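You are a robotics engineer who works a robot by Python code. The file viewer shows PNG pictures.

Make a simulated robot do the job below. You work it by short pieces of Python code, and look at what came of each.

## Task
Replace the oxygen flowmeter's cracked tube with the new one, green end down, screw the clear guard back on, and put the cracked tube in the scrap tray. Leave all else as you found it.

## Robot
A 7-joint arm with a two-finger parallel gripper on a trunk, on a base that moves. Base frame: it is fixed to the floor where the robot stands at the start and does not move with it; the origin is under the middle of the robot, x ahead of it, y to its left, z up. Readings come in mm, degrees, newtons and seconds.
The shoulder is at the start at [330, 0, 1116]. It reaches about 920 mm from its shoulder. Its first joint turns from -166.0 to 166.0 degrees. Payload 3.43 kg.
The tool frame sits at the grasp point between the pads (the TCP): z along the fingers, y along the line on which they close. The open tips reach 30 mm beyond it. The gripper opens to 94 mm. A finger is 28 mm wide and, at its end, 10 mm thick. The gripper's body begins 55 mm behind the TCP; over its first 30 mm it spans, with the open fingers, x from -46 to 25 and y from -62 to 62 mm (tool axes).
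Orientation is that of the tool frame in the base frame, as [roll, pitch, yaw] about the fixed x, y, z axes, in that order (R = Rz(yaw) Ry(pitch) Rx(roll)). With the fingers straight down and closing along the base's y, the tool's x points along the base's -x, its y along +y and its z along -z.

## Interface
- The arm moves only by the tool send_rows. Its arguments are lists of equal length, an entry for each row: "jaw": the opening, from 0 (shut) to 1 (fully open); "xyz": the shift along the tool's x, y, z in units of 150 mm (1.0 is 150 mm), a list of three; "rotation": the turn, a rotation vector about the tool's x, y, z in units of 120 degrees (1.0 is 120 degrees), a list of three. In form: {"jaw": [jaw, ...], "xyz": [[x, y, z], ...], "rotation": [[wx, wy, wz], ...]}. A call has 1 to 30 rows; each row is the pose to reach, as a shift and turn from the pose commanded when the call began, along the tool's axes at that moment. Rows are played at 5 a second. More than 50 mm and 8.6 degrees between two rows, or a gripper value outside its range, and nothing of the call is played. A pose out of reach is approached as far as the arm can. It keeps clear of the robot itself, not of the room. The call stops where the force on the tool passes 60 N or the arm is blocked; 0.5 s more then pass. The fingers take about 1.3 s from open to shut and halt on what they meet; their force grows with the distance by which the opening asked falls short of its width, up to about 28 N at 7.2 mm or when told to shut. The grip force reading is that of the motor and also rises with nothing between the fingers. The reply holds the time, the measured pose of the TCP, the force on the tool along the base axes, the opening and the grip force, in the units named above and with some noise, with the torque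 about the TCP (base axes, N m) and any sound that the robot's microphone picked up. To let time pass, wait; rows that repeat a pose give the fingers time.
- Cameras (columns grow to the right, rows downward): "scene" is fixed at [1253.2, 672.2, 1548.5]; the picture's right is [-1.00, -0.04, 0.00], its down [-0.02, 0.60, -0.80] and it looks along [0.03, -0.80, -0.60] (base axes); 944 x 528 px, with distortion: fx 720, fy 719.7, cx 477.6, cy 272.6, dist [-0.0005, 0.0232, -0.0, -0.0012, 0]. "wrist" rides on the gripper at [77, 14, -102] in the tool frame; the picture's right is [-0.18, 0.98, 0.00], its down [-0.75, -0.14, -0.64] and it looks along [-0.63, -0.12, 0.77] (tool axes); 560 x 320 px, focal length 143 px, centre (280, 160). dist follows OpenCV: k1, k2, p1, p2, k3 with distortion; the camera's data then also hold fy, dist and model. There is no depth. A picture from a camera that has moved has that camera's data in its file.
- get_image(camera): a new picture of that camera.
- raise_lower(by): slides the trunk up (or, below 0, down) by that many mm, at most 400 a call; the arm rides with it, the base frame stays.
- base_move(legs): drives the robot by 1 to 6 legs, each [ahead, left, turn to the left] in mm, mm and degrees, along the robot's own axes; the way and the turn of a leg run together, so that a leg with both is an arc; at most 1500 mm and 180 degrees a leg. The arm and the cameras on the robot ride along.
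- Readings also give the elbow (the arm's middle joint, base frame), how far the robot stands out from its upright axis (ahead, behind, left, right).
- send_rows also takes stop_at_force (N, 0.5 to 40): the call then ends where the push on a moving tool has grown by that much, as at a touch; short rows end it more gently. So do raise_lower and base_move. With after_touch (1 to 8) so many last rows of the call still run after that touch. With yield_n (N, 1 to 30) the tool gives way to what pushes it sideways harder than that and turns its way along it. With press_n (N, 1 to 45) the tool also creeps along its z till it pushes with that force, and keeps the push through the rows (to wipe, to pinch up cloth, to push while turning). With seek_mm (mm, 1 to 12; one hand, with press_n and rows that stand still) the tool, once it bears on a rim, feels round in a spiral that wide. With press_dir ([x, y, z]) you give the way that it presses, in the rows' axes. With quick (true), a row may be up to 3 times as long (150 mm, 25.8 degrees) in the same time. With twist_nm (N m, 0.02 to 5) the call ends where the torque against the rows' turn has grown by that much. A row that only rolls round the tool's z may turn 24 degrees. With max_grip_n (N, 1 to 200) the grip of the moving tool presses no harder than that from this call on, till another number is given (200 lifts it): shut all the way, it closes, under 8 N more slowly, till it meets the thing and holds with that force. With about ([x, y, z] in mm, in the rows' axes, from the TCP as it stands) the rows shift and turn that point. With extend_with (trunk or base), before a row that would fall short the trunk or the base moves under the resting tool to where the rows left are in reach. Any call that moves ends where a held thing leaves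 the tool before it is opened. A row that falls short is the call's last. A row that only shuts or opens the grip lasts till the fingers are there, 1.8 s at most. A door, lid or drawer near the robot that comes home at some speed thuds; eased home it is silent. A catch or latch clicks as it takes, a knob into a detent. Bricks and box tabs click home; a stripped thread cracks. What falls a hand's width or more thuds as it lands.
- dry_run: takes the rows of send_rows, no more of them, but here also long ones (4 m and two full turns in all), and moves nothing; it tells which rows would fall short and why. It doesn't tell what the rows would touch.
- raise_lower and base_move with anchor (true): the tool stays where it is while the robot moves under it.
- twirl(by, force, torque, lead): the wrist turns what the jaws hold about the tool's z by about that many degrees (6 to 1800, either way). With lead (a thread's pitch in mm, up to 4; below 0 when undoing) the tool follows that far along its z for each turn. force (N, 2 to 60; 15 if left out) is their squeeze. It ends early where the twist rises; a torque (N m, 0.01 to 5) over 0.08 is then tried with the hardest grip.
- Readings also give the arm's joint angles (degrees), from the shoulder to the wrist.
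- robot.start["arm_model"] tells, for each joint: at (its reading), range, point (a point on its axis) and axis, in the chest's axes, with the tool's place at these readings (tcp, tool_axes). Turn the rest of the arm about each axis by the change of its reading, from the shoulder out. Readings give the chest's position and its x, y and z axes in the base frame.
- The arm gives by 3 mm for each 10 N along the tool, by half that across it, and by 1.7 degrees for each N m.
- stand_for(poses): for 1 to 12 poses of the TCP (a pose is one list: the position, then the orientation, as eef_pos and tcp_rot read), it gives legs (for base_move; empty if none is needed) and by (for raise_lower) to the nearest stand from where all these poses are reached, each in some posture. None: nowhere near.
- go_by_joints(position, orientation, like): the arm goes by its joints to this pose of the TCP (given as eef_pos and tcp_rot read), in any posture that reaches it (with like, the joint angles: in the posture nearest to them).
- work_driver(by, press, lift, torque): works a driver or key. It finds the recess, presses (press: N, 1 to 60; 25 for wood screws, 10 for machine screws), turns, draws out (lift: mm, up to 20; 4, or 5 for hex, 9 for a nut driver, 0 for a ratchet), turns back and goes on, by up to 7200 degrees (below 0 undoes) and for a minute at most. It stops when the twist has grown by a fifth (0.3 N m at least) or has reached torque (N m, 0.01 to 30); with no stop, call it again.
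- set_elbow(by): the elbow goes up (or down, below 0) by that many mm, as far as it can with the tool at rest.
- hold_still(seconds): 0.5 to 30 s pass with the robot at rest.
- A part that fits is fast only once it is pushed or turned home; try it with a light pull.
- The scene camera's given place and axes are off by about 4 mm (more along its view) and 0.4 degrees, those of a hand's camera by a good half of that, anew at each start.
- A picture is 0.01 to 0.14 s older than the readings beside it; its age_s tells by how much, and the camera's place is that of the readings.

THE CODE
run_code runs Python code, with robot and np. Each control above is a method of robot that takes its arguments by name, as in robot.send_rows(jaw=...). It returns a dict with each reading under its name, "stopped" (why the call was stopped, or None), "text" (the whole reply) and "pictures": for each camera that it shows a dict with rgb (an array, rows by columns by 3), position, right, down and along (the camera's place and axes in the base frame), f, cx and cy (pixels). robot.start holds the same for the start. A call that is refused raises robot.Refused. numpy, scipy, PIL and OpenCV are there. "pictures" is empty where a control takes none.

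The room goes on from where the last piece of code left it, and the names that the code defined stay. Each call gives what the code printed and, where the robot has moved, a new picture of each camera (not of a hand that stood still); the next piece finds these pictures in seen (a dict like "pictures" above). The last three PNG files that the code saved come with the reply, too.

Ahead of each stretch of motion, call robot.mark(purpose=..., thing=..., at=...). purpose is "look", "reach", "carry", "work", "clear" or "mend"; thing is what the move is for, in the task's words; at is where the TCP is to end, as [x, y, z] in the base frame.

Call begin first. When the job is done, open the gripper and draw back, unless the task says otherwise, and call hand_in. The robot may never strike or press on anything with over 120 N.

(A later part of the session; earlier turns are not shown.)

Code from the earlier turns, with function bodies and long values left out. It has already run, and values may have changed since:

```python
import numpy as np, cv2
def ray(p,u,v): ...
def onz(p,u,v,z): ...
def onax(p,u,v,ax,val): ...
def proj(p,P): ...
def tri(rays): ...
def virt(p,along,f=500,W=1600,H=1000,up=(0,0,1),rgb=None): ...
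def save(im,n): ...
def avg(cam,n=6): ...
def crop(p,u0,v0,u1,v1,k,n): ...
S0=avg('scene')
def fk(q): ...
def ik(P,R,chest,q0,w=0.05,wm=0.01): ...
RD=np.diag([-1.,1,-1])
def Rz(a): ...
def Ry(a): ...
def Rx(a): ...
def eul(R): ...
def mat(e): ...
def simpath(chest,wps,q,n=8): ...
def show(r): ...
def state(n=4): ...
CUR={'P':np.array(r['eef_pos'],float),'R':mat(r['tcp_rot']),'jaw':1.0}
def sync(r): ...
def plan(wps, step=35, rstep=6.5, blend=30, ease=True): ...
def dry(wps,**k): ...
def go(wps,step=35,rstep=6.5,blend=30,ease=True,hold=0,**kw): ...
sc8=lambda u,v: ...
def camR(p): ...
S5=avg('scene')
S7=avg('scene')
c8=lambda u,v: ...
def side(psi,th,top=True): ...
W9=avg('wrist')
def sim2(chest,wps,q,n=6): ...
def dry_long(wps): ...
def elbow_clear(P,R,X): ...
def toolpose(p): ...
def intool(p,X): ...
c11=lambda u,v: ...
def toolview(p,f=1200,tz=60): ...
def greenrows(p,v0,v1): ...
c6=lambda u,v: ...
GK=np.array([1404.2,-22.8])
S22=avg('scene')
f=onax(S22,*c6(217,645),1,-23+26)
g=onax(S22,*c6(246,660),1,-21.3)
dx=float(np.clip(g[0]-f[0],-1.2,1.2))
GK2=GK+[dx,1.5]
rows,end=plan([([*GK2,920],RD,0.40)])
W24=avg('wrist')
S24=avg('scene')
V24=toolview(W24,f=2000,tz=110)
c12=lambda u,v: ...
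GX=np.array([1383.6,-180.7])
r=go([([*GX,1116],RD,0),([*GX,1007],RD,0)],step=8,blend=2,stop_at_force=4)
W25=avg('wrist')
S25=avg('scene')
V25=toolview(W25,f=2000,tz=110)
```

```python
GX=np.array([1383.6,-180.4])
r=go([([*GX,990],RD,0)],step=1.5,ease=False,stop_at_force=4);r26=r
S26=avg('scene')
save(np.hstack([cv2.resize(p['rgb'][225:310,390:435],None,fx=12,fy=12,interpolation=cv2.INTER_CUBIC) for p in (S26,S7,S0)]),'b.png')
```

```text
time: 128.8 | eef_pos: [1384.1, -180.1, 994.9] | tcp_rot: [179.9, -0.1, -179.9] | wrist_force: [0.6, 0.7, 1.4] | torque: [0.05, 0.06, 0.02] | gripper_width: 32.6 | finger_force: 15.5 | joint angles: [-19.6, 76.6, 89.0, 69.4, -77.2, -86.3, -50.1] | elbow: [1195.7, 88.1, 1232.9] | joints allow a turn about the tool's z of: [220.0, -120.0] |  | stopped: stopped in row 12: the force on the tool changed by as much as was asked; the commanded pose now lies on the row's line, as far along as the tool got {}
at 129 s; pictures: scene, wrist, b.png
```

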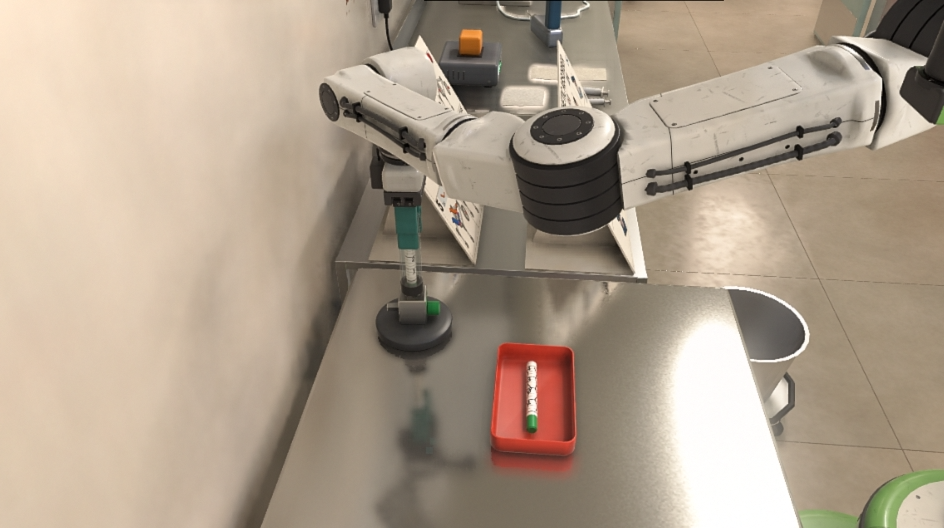

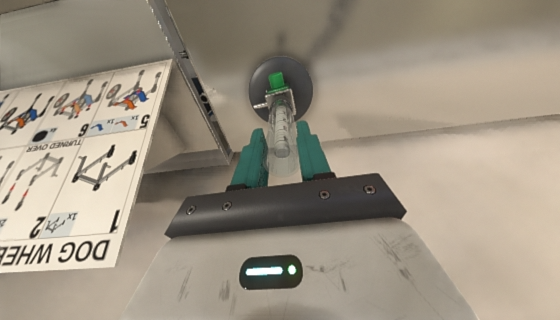

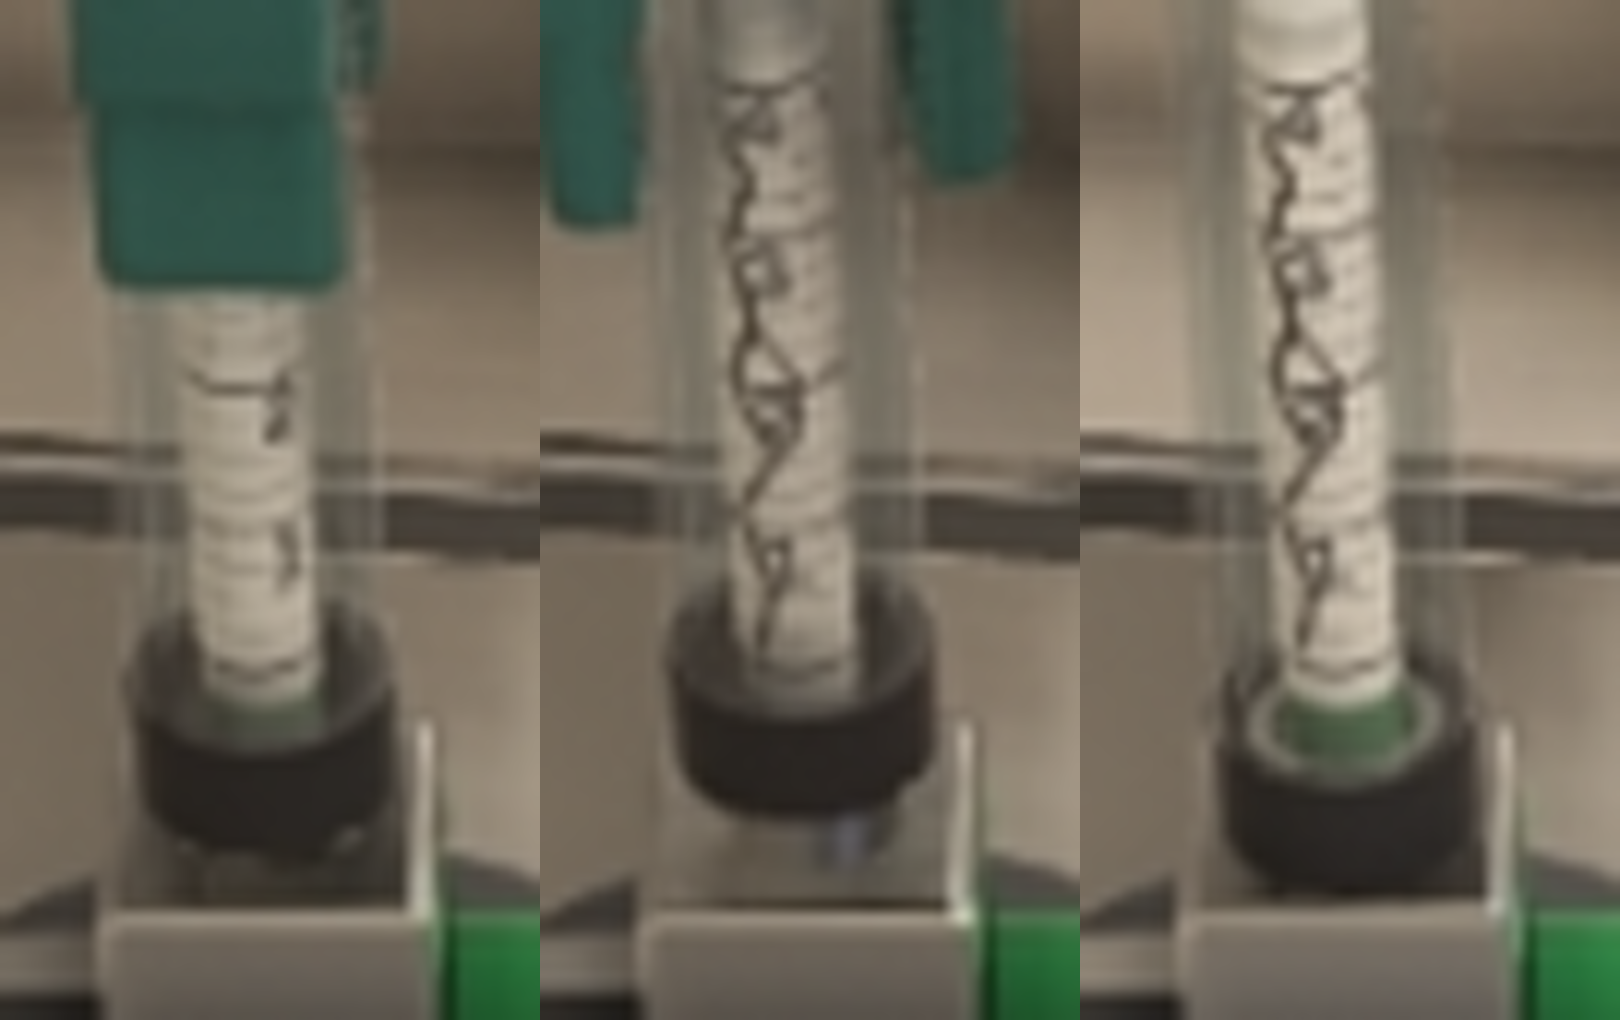

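```python
robot.mark(purpose='work',thing='clear guard',at=[1385,-180,988])
r=robot.twirl(by=1440,force=18,torque=0.25,lead=2.3)
print(r['text']);r27=r
W27=avg('wrist');S27=avg('scene')
save(np.hstack([cv2.resize(p['rgb'][205:355,370:460],None,fx=8,fy=8,interpolation=cv2.INTER_CUBIC) for p in (S27,S0)]),'b.png')
```

```text
time: 176.7
eef_pos: [1386.5, -180.0, 991.2]
tcp_rot: [179.9, -0.6, 65.9]
wrist_force: [-0.1, -0.3, -0.1]
mean force: [-0.39, 0.1, -0.78]
torque: [0.01, -0.05, -0.04]
gripper_width: 49.8
finger_force: 0.0
joint angles: [-12.9, 53.8, 49.9, 73.0, -40.1, -109.1, 76.8]
elbow: [1155.5, 45.5, 1117.3]
trunk travel left (down, up): [-511.0, 99.0]
robot x, y, heading: [513.8, 1.5, 0.2]
stands out: [964.0, 450.0, 290.0, 290.0]
chest position: [842.6, 1.7, 1316.3]
chest axes: [[1.0, 0.0031, -0.0002], [-0.0031, 1.0, 0.0], [0.0002, 0.0, 1.0]]
fingers rolled: 1071.0
strokes: 8
stopped: the twist at the wrist rose to the torque asked for
at 177 s; pictures: scene, wrist, b.png
```

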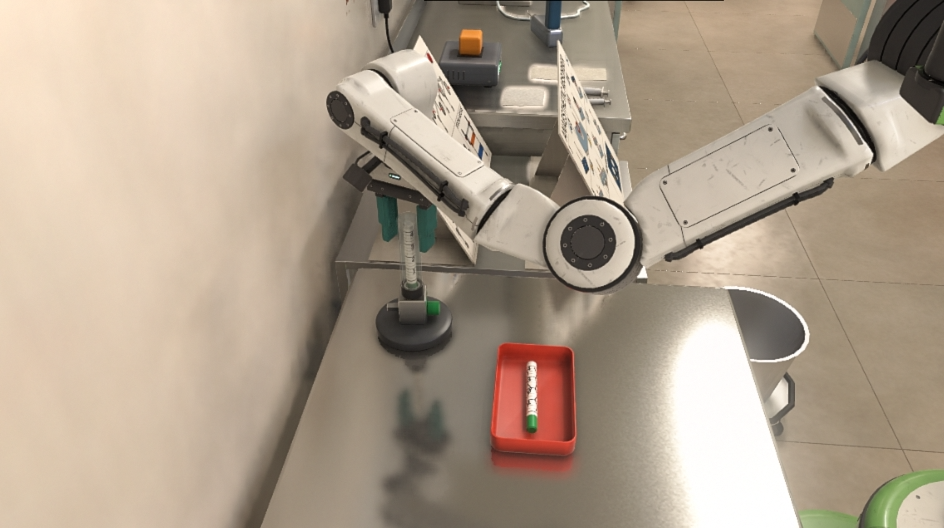

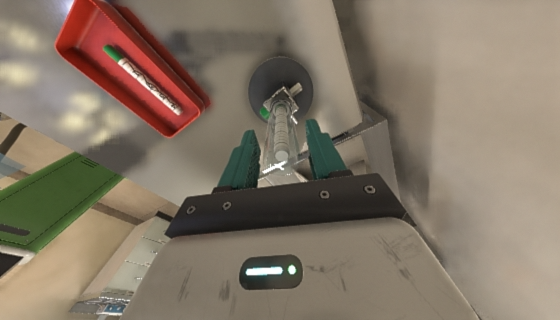

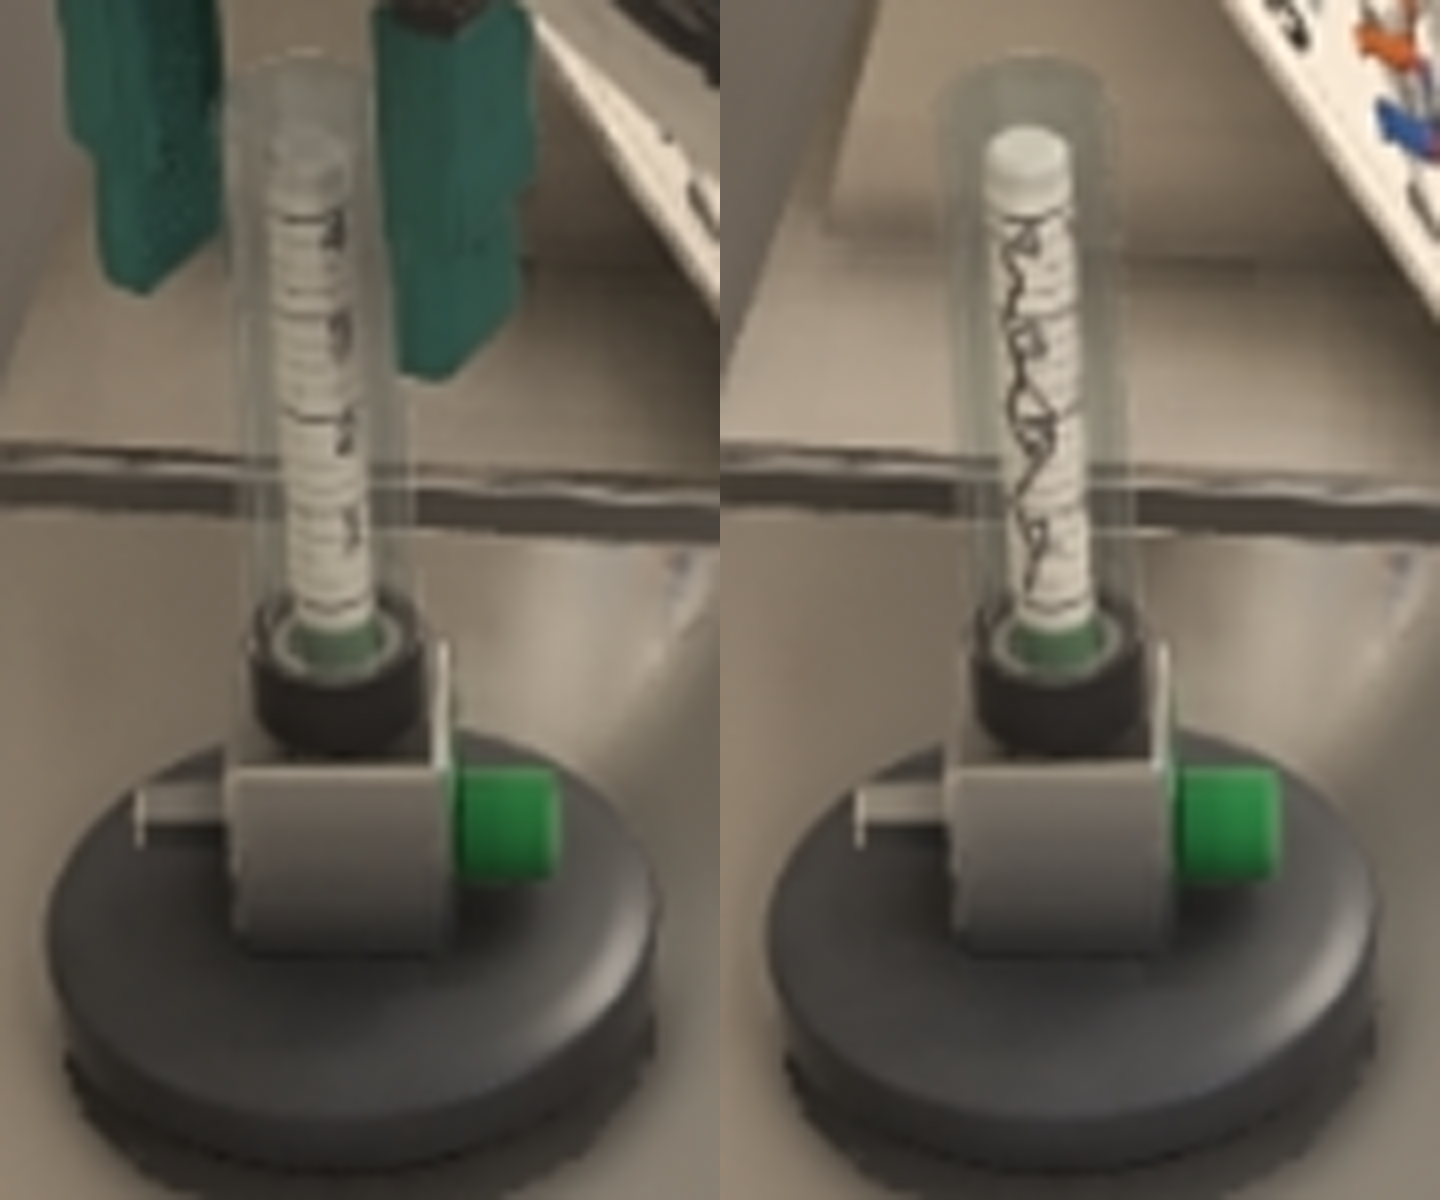

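```python
sync(r27);CUR['jaw']=0.53
robot.mark(purpose='clear',thing='clear guard',at=[1250,-175,1090])
r=go([([1386,-180,1070],None,.75),([1250,-175,1090],None,1.0)],step=30,blend=25)
S28=avg('scene')
save(np.hstack([cv2.resize(p['rgb'][205:355,370:460],None,fx=8,fy=8,interpolation=cv2.INTER_CUBIC) for p in (S28,S0)]),'b.png')
for p in (S28,S27,S0): print(p['rgb'][286:303,411:414].mean((1,2)).round())
```

```text
time: 179.0 | eef_pos: [1248.0, -174.9, 1089.3] | tcp_rot: [179.8, -1.0, 66.1] | wrist_force: [0.0, 0.3, 0.0] | torque: [0.02, -0.02, 0.01] | gripper_width: 92.1 | finger_force: 0.1 | joint angles: [-28.4, 77.7, 82.3, 103.8, -78.9, -100.8, 40.4] | elbow: [1178.1, 141.2, 1243.0] | joints allow a turn about the tool's z of: [130.0, -210.0] |  | stopped: None {}
[ 77.  76.  85.  82.  66.  37.  37.  37.  36.  36.  34.  34.  31.  29.  81. 133. 114.]
[ 77.  76.  85.  83.  65.  37.  36.  37.  36.  35.  34.  33.  32.  27.  68. 134. 115.]
[ 79.  77.  84.  80.  67.  42.  41.  42.  41.  40.  39.  38.  36.  37.  87. 134. 120.]
at 179 s; pictures: scene, wrist, b.png
```

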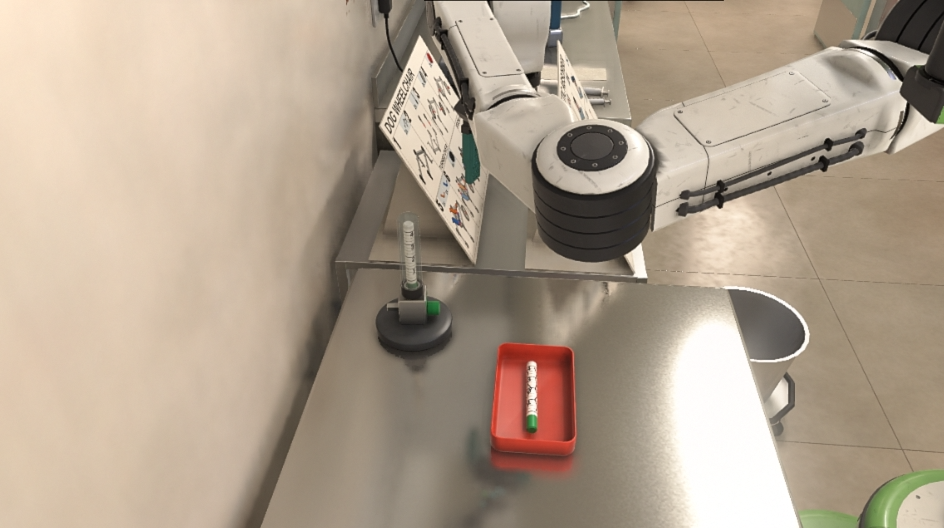

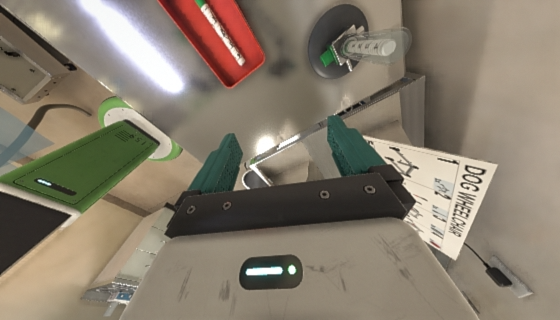

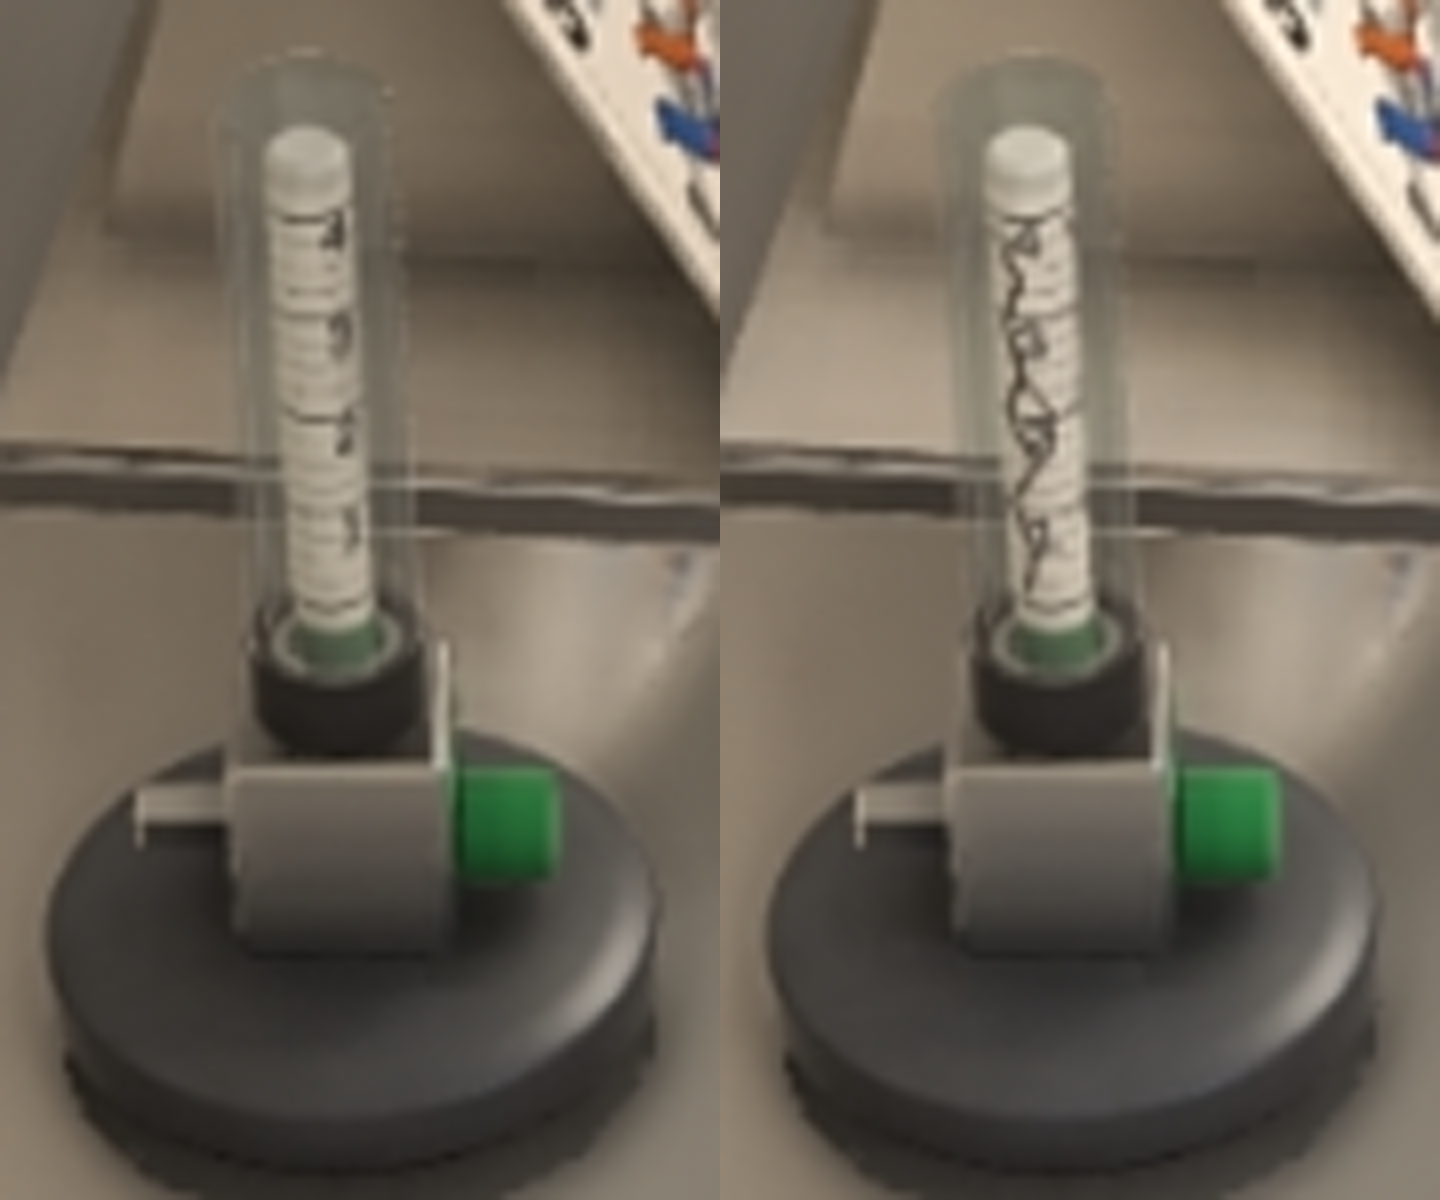

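Request:
hand_in()

```text
Handed in.
```

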